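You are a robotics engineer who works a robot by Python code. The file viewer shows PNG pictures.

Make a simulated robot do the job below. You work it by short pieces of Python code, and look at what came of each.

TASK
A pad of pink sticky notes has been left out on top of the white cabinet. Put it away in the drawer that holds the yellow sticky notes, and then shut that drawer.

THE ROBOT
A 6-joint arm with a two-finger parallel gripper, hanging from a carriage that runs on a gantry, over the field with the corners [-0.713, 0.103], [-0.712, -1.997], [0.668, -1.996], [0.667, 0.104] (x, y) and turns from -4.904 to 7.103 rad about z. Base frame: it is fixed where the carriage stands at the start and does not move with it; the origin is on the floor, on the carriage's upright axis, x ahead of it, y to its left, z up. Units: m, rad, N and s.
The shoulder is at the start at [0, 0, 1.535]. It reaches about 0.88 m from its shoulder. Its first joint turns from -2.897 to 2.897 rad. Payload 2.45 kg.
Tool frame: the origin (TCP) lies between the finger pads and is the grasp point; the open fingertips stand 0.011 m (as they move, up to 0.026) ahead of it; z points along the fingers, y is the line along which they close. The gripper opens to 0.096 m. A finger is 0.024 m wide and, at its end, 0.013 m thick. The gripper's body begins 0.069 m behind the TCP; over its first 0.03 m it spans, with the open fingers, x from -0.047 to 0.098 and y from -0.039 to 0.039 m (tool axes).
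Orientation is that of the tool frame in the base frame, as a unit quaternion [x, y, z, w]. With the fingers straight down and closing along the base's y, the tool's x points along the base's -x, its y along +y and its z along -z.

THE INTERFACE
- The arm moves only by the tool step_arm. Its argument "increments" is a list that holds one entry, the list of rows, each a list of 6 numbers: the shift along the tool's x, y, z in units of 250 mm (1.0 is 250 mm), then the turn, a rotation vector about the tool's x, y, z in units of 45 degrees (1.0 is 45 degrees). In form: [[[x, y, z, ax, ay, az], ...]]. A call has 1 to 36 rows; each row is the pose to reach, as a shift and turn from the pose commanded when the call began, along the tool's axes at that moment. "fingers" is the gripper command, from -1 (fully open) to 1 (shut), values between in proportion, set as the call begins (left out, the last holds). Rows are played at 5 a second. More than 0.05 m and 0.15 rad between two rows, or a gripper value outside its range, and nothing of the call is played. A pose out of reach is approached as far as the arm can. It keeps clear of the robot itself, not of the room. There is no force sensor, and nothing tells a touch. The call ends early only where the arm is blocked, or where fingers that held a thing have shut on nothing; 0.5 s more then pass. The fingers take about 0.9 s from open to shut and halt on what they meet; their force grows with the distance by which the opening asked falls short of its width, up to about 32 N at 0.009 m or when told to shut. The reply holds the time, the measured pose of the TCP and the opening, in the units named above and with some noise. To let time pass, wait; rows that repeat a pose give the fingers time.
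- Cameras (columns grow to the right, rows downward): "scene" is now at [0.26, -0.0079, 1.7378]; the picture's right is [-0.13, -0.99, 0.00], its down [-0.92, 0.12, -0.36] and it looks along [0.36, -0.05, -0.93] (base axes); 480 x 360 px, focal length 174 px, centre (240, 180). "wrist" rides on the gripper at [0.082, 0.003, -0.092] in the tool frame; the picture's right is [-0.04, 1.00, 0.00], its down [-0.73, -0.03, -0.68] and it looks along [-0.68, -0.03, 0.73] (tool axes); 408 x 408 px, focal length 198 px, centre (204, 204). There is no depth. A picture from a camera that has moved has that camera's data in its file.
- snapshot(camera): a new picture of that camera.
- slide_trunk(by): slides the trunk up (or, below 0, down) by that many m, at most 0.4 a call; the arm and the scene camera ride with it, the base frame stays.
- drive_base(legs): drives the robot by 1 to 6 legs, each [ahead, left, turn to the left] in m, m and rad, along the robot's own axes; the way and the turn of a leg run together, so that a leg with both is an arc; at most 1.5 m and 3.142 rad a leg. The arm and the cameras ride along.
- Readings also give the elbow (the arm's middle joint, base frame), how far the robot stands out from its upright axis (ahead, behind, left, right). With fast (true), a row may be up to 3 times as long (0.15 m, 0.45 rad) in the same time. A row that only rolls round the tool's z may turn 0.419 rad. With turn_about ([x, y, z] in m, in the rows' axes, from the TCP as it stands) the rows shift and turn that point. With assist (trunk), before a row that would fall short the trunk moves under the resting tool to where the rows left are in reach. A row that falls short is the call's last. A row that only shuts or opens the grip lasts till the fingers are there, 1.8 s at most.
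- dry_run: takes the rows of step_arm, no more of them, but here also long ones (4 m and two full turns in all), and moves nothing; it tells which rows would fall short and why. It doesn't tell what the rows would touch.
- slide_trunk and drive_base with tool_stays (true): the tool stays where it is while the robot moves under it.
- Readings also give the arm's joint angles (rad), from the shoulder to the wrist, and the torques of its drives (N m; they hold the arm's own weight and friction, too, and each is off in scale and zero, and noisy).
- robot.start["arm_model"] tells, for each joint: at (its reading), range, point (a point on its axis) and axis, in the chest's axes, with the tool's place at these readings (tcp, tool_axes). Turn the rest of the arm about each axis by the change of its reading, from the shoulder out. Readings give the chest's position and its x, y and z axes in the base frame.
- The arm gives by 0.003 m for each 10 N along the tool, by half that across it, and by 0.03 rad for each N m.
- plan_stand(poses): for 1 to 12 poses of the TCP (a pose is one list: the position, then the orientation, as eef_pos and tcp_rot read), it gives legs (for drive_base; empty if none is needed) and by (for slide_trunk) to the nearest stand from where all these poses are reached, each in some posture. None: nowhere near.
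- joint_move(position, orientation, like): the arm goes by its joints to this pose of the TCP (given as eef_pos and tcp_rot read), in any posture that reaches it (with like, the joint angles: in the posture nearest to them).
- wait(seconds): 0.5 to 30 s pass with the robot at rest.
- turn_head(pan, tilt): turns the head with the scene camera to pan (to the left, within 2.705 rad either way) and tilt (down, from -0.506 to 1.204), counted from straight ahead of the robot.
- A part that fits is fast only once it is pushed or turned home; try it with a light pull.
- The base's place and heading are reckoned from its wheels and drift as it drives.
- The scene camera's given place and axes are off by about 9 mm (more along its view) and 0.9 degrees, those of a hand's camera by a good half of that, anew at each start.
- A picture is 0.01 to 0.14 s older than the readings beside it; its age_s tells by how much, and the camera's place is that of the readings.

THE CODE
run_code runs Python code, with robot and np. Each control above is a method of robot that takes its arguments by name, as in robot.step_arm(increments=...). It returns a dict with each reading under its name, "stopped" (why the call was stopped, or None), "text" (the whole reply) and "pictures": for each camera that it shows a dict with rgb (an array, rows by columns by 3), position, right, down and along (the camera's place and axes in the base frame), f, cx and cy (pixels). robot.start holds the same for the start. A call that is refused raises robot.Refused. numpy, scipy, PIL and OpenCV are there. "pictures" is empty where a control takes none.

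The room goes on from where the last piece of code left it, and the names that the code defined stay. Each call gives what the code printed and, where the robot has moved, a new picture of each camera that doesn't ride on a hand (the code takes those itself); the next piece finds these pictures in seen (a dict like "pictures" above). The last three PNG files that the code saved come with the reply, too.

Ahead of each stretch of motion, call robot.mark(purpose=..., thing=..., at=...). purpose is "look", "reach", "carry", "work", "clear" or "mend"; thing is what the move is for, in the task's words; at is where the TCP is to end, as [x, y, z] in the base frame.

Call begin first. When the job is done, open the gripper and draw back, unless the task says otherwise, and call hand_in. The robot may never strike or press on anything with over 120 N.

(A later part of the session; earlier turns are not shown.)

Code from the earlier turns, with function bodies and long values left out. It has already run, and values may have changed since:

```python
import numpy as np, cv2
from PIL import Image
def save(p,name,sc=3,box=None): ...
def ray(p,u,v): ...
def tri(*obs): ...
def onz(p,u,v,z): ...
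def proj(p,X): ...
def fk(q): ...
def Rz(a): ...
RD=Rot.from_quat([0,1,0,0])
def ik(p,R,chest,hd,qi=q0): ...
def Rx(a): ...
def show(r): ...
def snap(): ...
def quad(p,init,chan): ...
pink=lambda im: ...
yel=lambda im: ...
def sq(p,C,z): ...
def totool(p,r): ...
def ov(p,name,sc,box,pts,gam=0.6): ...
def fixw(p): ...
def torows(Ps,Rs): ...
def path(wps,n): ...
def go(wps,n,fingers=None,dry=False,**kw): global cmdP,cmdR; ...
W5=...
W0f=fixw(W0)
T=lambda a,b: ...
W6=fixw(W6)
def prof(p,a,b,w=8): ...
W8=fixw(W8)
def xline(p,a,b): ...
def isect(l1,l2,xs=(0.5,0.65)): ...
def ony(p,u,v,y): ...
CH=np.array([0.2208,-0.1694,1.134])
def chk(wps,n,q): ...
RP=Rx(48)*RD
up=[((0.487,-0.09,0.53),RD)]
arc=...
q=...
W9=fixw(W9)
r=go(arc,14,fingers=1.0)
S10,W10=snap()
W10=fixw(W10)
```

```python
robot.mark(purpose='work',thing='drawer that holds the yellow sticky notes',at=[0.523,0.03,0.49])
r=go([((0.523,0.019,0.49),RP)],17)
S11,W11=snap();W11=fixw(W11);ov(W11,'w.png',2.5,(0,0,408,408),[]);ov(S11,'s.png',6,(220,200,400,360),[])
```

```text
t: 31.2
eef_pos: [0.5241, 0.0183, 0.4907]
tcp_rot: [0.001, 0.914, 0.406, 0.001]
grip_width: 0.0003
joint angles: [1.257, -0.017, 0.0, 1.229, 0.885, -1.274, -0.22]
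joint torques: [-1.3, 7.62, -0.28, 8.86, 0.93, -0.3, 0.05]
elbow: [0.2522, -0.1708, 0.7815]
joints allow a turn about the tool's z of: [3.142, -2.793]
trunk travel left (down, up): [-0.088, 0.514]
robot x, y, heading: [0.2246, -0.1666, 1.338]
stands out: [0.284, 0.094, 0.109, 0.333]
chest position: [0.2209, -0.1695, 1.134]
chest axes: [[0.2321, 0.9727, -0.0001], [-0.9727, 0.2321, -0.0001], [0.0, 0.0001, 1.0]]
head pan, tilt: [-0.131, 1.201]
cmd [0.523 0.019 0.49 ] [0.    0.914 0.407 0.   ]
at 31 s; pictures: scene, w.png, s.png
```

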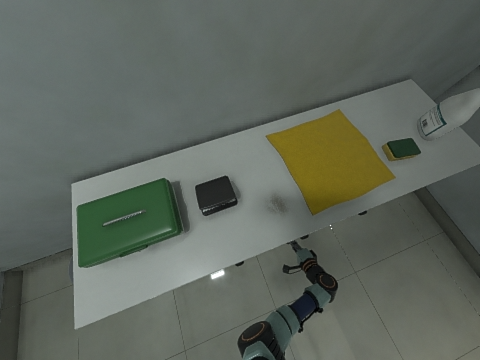

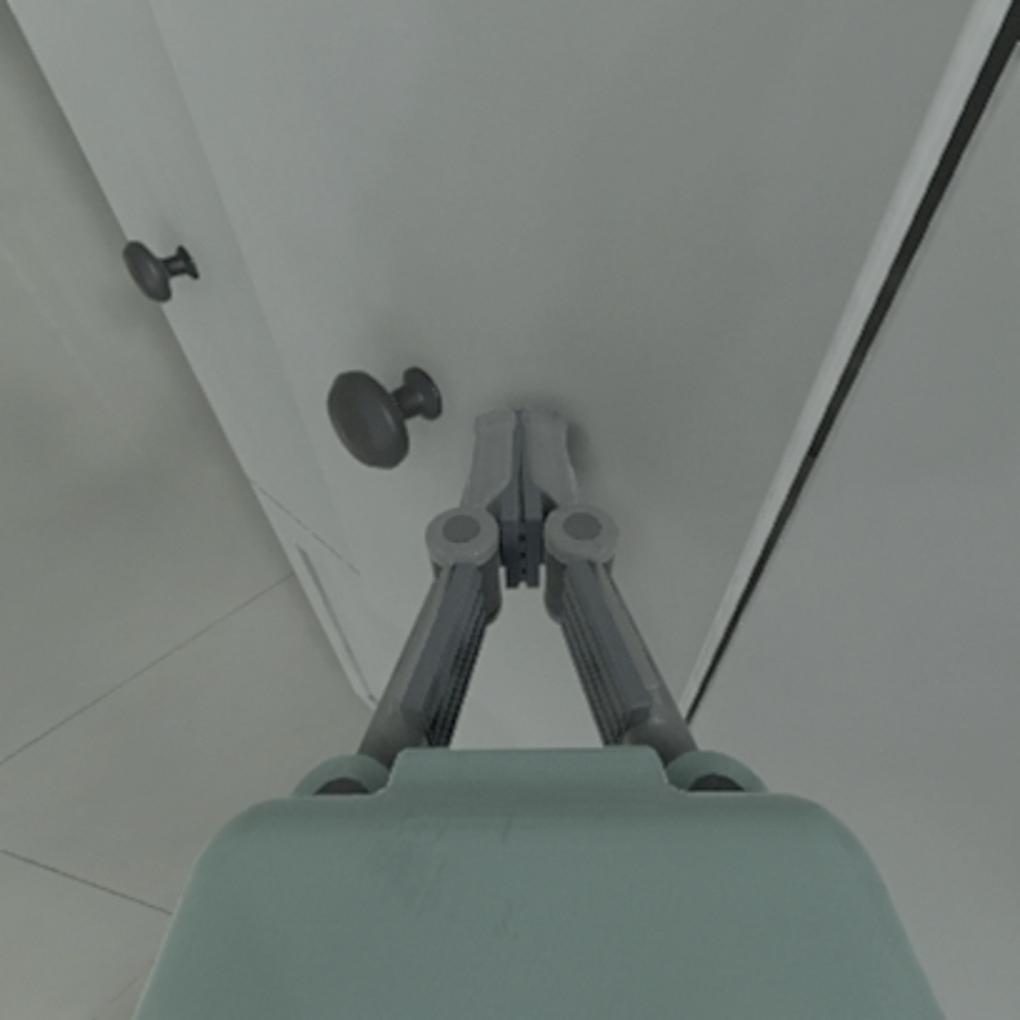

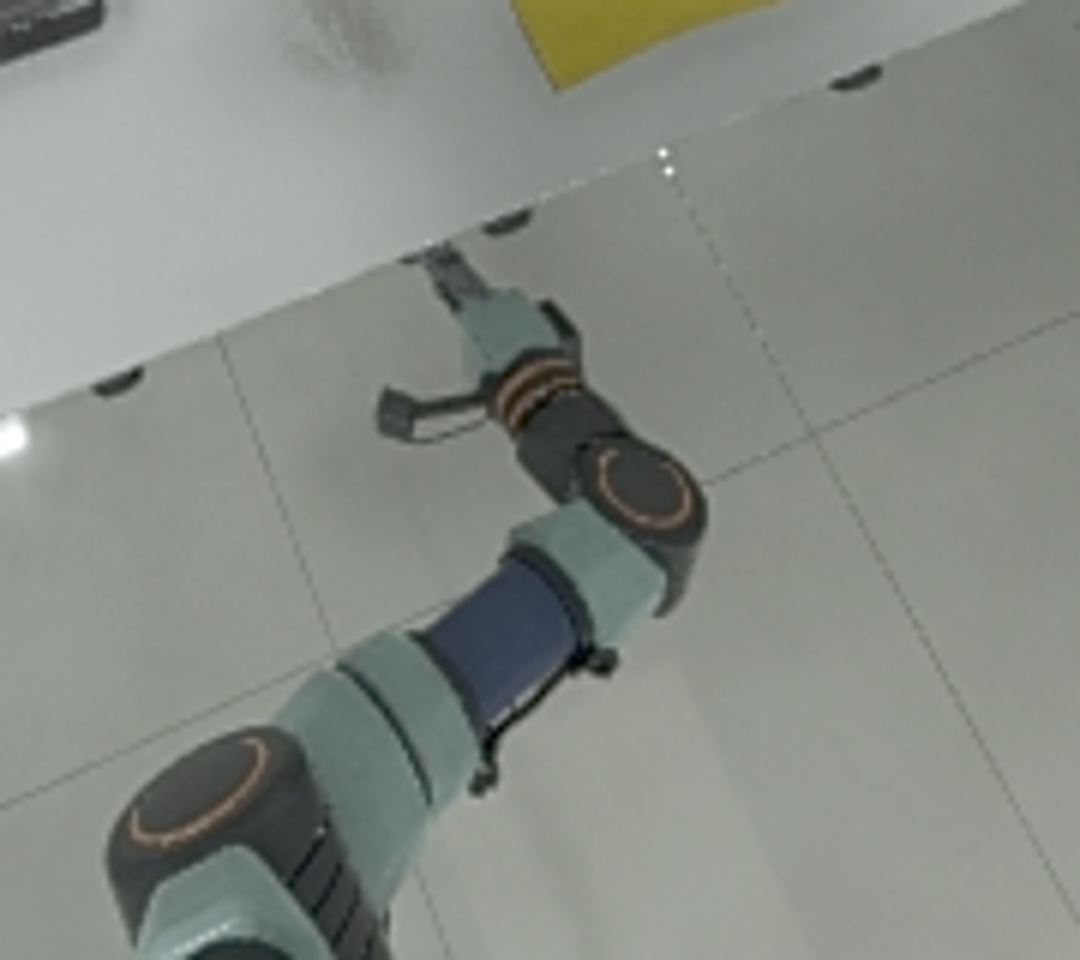

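```python
F=np.asarray(W11['rgb']).astype(float).mean(2)
for v in (20,60,120):
    u0={20:372,60:354,120:328}[v];print(v,u0,F[v,u0:u0+36].round())
ov(W11,'a.png',8,(308,0,408,130),[])
for n,(u,v) in [('outer',(952,50)),('inner',(985,50)),('upper',(1016,50)),('outer',(845,300)),('inner',(873,300)),('upper',(890,300))]:
    print(n,[onz(W11,u/2.5,v/2.5,z) for z in (0.538,0.541,0.544)])
print('knob',[ony(W11,423/2.5,393/2.5,y) for y in (0.04,0.045,0.05)],[ony(W10,487/2.5,369/2.5,y) for y in (-0.22,-0.224,-0.228)])
```

```text
20 372 [ 80.  79.  80.  80.  80.  79.  79.  78.  81.  91.  98. 103. 107. 110. 110. 113. 113. 111. 110. 110. 107. 109. 109.  56.  12.  11.  12.  12.  13.  12.  12.  11.  18.  50.  68.  61.]
60 354 [ 80.  79.  79.  77.  78.  79.  77.  79.  77.  78.  86.  94.  99. 104. 107. 111. 113. 111. 108. 107. 108. 109.  97.  46.   8.  11.  11.  12.  13.  11.   9.  32.  68.  73.  73.  73.]
120 328 [ 76.  76.  76.  76.  75.  76.  75.  75.  75.  74.  77.  86.  93.  98.  98. 104. 108. 107. 106. 107. 107.  87.  36.   8.  11.  12.  12.   9.  21.  56.  71.  74.  74.  79.  82.  83.]
outer [array([0.4423, 0.0449, 0.538 ]), array([0.4419, 0.0258, 0.541 ]), array([0.4414, 0.0068, 0.544 ])]
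inner [array([0.4431, 0.0709, 0.538 ]), array([0.4425, 0.0466, 0.541 ]), array([0.4419, 0.0223, 0.544 ])]
upper [array([0.4442, 0.1102, 0.538 ]), array([0.4434, 0.078 , 0.541 ]), array([0.4425, 0.0457, 0.544 ])]
outer [array([0.4703, 0.0416, 0.538 ]), array([0.4642, 0.0232, 0.541 ]), array([0.4581, 0.0048, 0.544 ])]
inner [array([0.4788, 0.0701, 0.538 ]), array([0.4709, 0.0459, 0.541 ]), array([0.4631, 0.0218, 0.544 ])]
upper [array([0.4866, 0.0964, 0.538 ]), array([0.4772, 0.0669, 0.541 ]), array([0.4678, 0.0374, 0.544 ])]
knob [array([0.524 , 0.04  , 0.4271]), array([0.5287, 0.045 , 0.4201]), array([0.5334, 0.05  , 0.4131])] [array([ 0.5294, -0.22  ,  0.4207]), array([ 0.5265, -0.224 ,  0.4248]), array([ 0.5236, -0.228 ,  0.429 ])]
at 31 s; pictures: a.png
```

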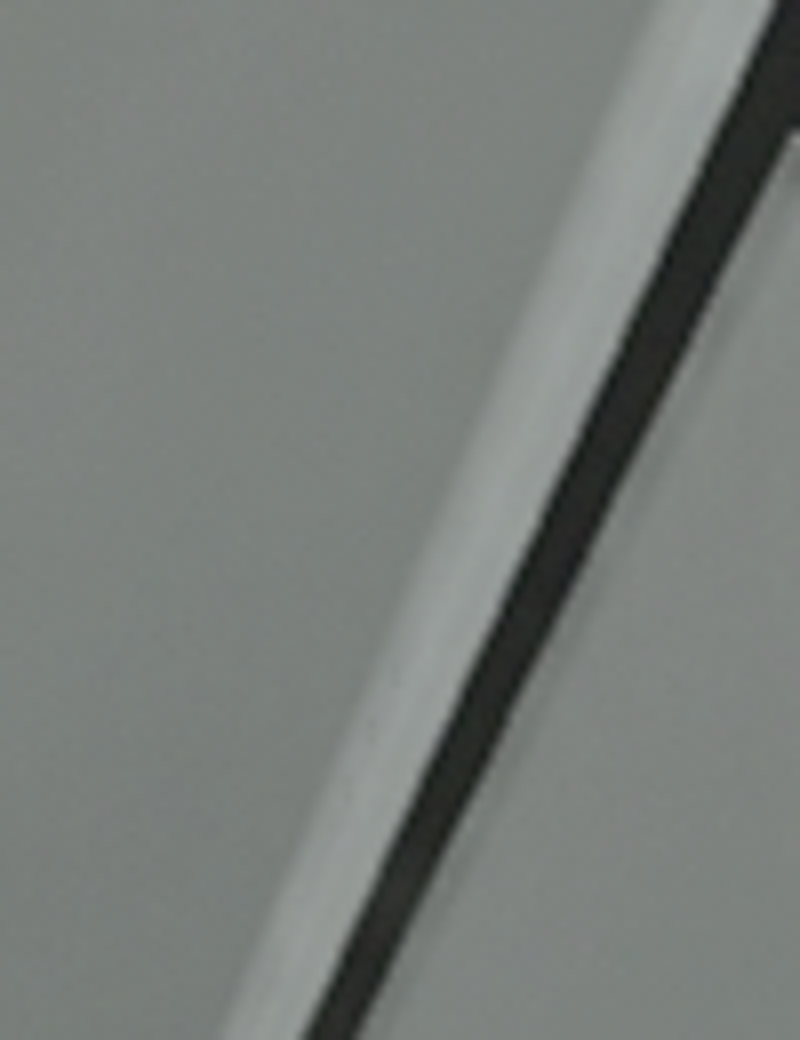

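```python
robot.mark(purpose='work',thing='drawer that holds the yellow sticky notes',at=[0.523,0.034,0.49])
r=go([((0.523,0.034,0.49),RP)],4)
S12,W12=snap();W12=fixw(W12);ov(W12,'w.png',2.5,(0,0,408,408),[])
```

```text
t: 32.1
eef_pos: [0.5223, 0.0327, 0.4901]
tcp_rot: [0.002, 0.914, 0.406, 0.0]
grip_width: 0.0003
joint angles: [1.21, -0.012, 0.0, 1.22, 0.892, -1.237, -0.194]
joint torques: [-1.69, 9.08, -0.22, 8.8, 1.25, 0.13, 0.0]
elbow: [0.2523, -0.1621, 0.7797]
joints allow a turn about the tool's z of: [3.142, -2.793]
trunk travel left (down, up): [-0.088, 0.514]
robot x, y, heading: [0.2246, -0.1667, 1.338]
stands out: [0.295, 0.094, 0.109, 0.328]
chest position: [0.2224, -0.17, 1.1357]
chest axes: [[0.2323, 0.9726, -0.0005], [-0.9726, 0.2323, 0.0], [0.0001, 0.0005, 1.0]]
head pan, tilt: [-0.131, 1.201]
cmd [0.523 0.034 0.49 ] [0.    0.914 0.407 0.   ]
at 32 s; pictures: scene, w.png
```

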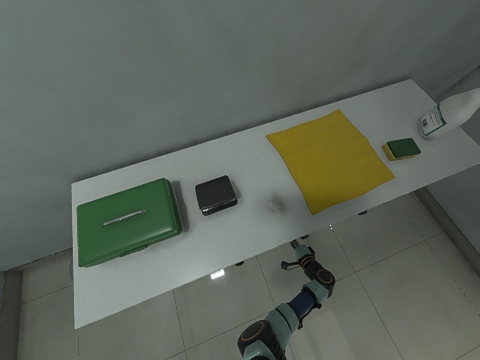

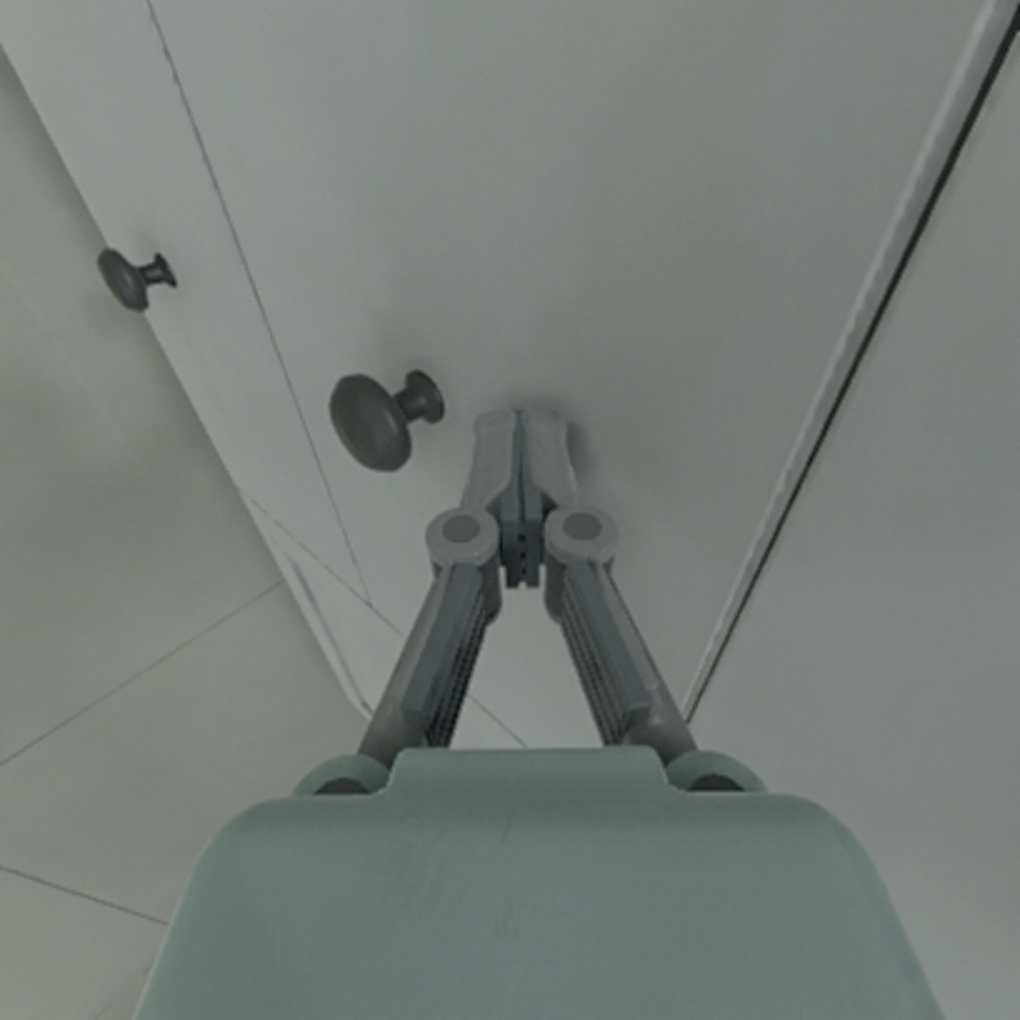

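```python
ims=[np.asarray(robot.snapshot(camera='wrist')['pictures']['wrist']['rgb']).astype(float) for _ in range(4)]
A=np.mean(ims,0).mean(2)
c=A[170:305,80:225];c=np.clip((c-55)/(105-55),0,1)*255
Image.fromarray(c.astype(np.uint8)).resize((145*7,135*7),Image.BICUBIC).save('a.png')
pts=[]
for u in list(range(102,142,3))+list(range(151,159,2))+list(range(191,208,2)):
    v0=int(round(195+(u-96)*(298-195)/(210-96)));s=A[v0-4:v0+5,u];b=np.linspace(s[:2].mean(),s[-2:].mean(),9);d=np.clip(b-s,0,None)
    pts.append((u+.5,v0+.5+(d**2@np.arange(-4,5))/(d**2).sum(),d.sum()))
pts=np.array(pts);k=np.polyfit(pts[:14,0],pts[:14,1],1);print(np.c_[pts,pts[:,1]-np.polyval(k,pts[:,0])].round(2))
print('knob bases',ony(W12,425/2.5,396/2.5,0.056),ony(W12,166/2.5,270/2.5,0.056),ony(W11,188/2.5,262/2.5,0.056))
```

```text
[[102.5  201.48  23.81  -0.23]
 [105.5  204.49  23.7    0.08]
 [108.5  207.49   5.03   0.38]
 [111.5  209.67  26.08  -0.13]
 [114.5  212.49  19.28  -0.01]
 [117.5  215.13  18.56  -0.07]
 [120.5  217.8   30.42  -0.09]
 [123.5  220.51  22.58  -0.09]
 [126.5  223.15  25.36  -0.15]
 [129.5  226.5   14.97   0.5 ]
 [132.5  228.66  26.85  -0.03]
 [135.5  231.34  28.9   -0.05]
 [138.5  234.01  15.68  -0.08]
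 [141.5  236.76  36.92  -0.03]
 [151.5  245.69  36.23  -0.09]
 [153.5  247.52  30.88  -0.05]
 [155.5  249.27  27.46  -0.11]
 [157.5  250.97  25.59  -0.21]
 [191.5  281.7   32.65  -0.06]
 [193.5  283.5   43.6   -0.06]
 [195.5  285.38  35.39   0.03]
 [197.5  287.01  38.96  -0.15]
 [199.5  288.87  43.91  -0.08]
 [201.5  290.7   32.58  -0.05]
 [203.5  292.42  31.58  -0.13]
 [205.5  294.46  32.41   0.11]
 [207.5  296.64  44.76   0.5 ]]
knob bases [0.5266 0.056  0.4227] [0.526  0.056  0.1864] [0.525  0.056  0.1899]
at 32 s; pictures: a.png
```

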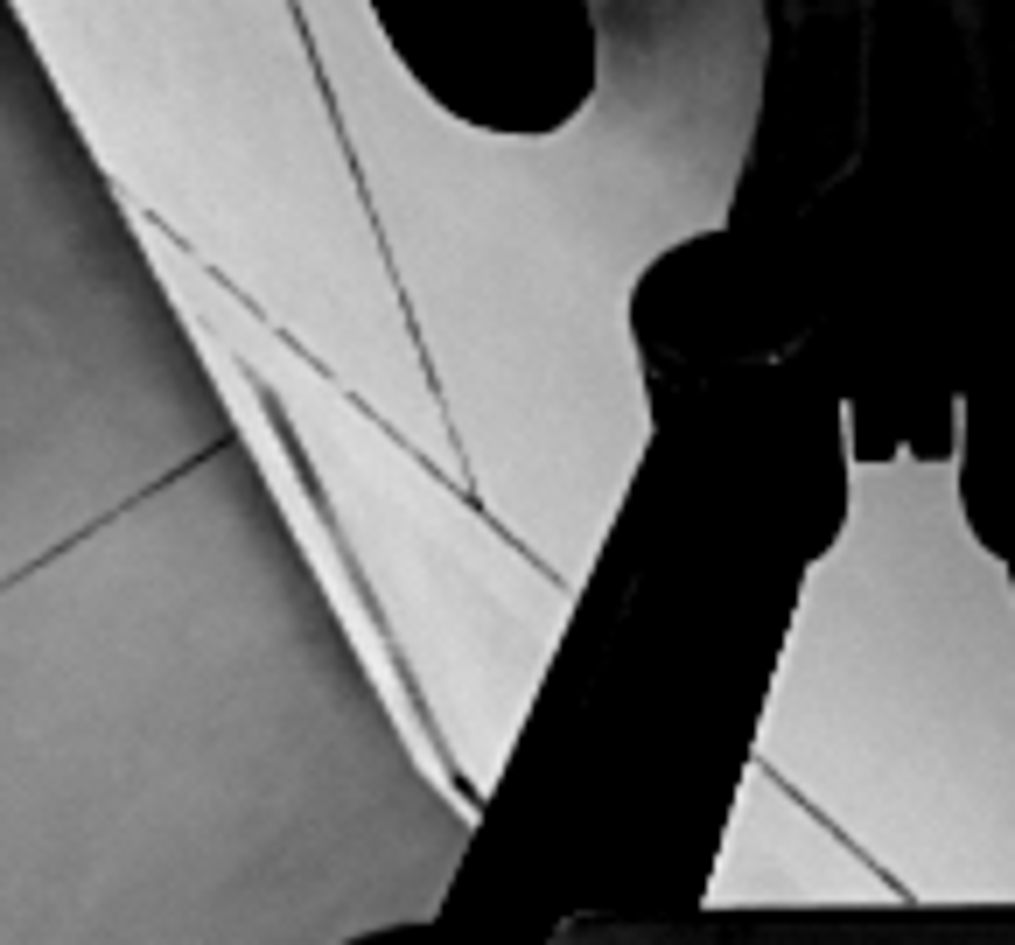

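```python
robot.mark(purpose='clear',thing='drawer that holds the yellow sticky notes',at=[0.52,-0.16,0.54])
r=go([((0.522,-0.02,0.50),RP)],3)
r=go([((0.52,-0.16,0.54),RP)],6,fingers=-1.0)
S13,W13=snap();W13=fixw(W13);ov(W13,'w.png',2.5,(0,0,408,408),[]);save(S13,'s.png',2.5)
```

```text
t: 33.2
eef_pos: [0.5215, -0.0204, 0.5012]
tcp_rot: [0.002, 0.914, 0.406, 0.001]
grip_width: 0.0003
joint angles: [1.388, -0.037, 0.0, 1.286, 0.855, -1.393, -0.274]
joint torques: [-1.21, 7.55, -0.3, 9.19, 0.9, -0.33, 0.03]
elbow: [0.245, -0.1677, 0.7818]
joints allow a turn about the tool's z of: [3.142, -2.618]
trunk travel left (down, up): [-0.088, 0.514]
robot x, y, heading: [0.2246, -0.1667, 1.338]
stands out: [0.284, 0.094, 0.109, 0.343]
chest position: [0.221, -0.1694, 1.1356]
chest axes: [[0.2322, 0.9727, 0.0001], [-0.9727, 0.2322, -0.0001], [-0.0001, -0.0001, 1.0]]
head pan, tilt: [-0.131, 1.201]
cmd [ 0.522 -0.02   0.5  ] [0.    0.914 0.407 0.   ]
t: 34.7
eef_pos: [0.5201, -0.1601, 0.5379]
tcp_rot: [0.0, 0.914, 0.406, 0.002]
grip_width: 0.0957
joint angles: [1.815, 0.021, 0.0, 1.36, 0.74, -1.778, -0.471]
joint torques: [-1.33, 9.35, -0.54, 8.37, 0.76, -0.57, 0.02]
elbow: [0.2583, -0.1916, 0.7823]
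joints allow a turn about the tool's z of: [3.491, -2.443]
trunk travel left (down, up): [-0.088, 0.514]
robot x, y, heading: [0.2246, -0.1667, 1.338]
stands out: [0.284, 0.138, 0.109, 0.378]
chest position: [0.221, -0.1695, 1.1356]
chest axes: [[0.2322, 0.9727, 0.0], [-0.9727, 0.2322, -0.0001], [-0.0001, 0.0, 1.0]]
head pan, tilt: [-0.131, 1.201]
cmd [ 0.52 -0.16  0.54] [0.    0.914 0.407 0.   ]
at 35 s; pictures: scene, w.png, s.png
```

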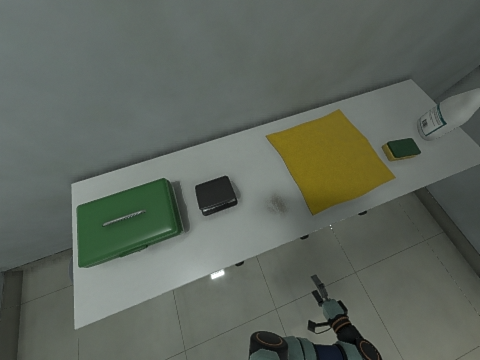

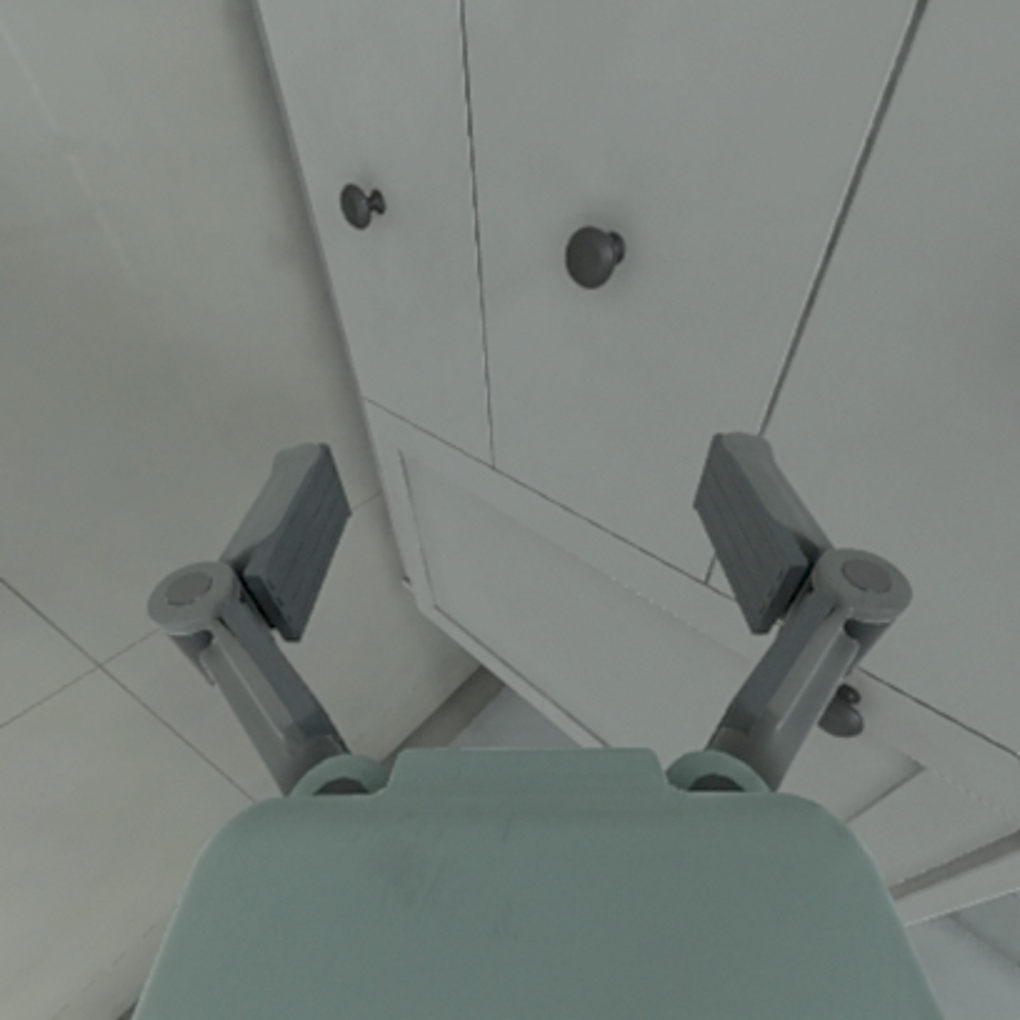

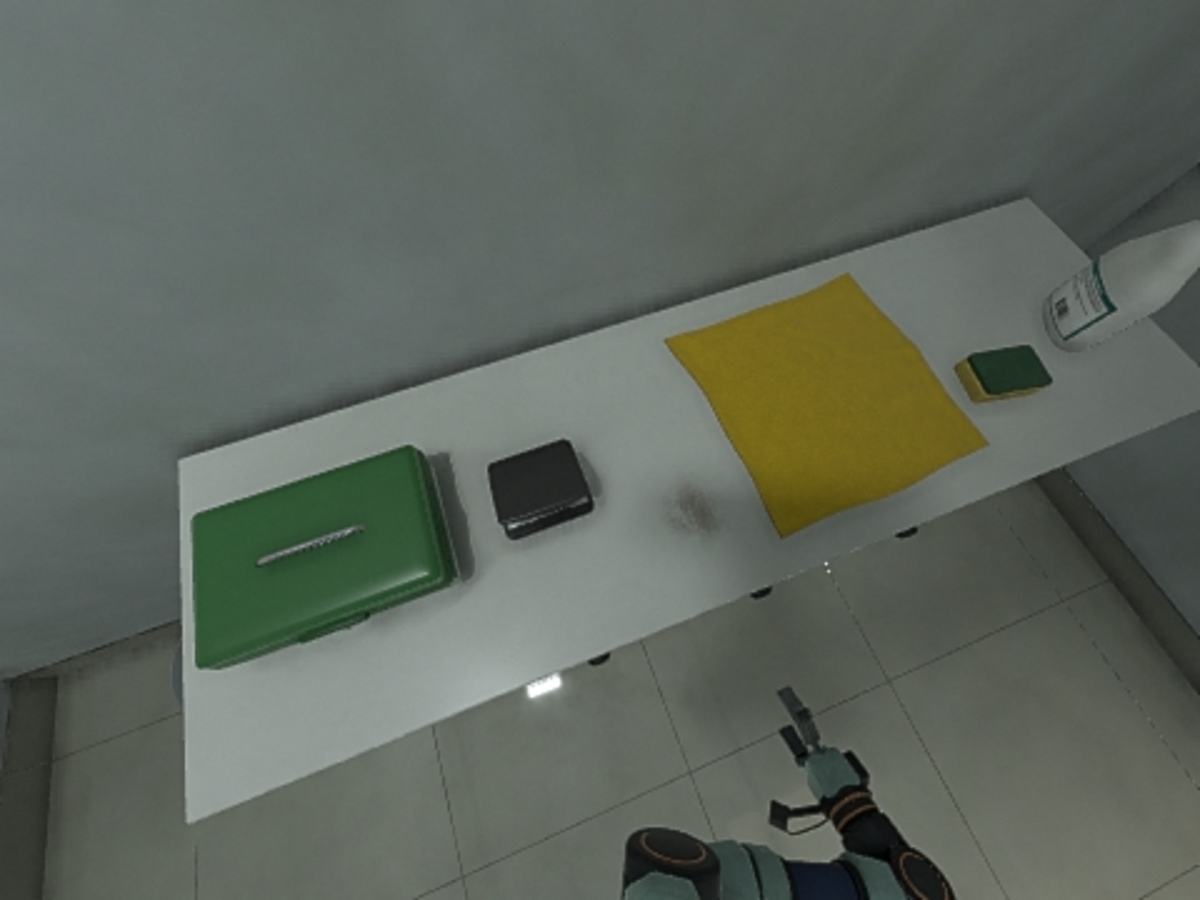

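Request:
hand_in()

```text
Handed in.
```

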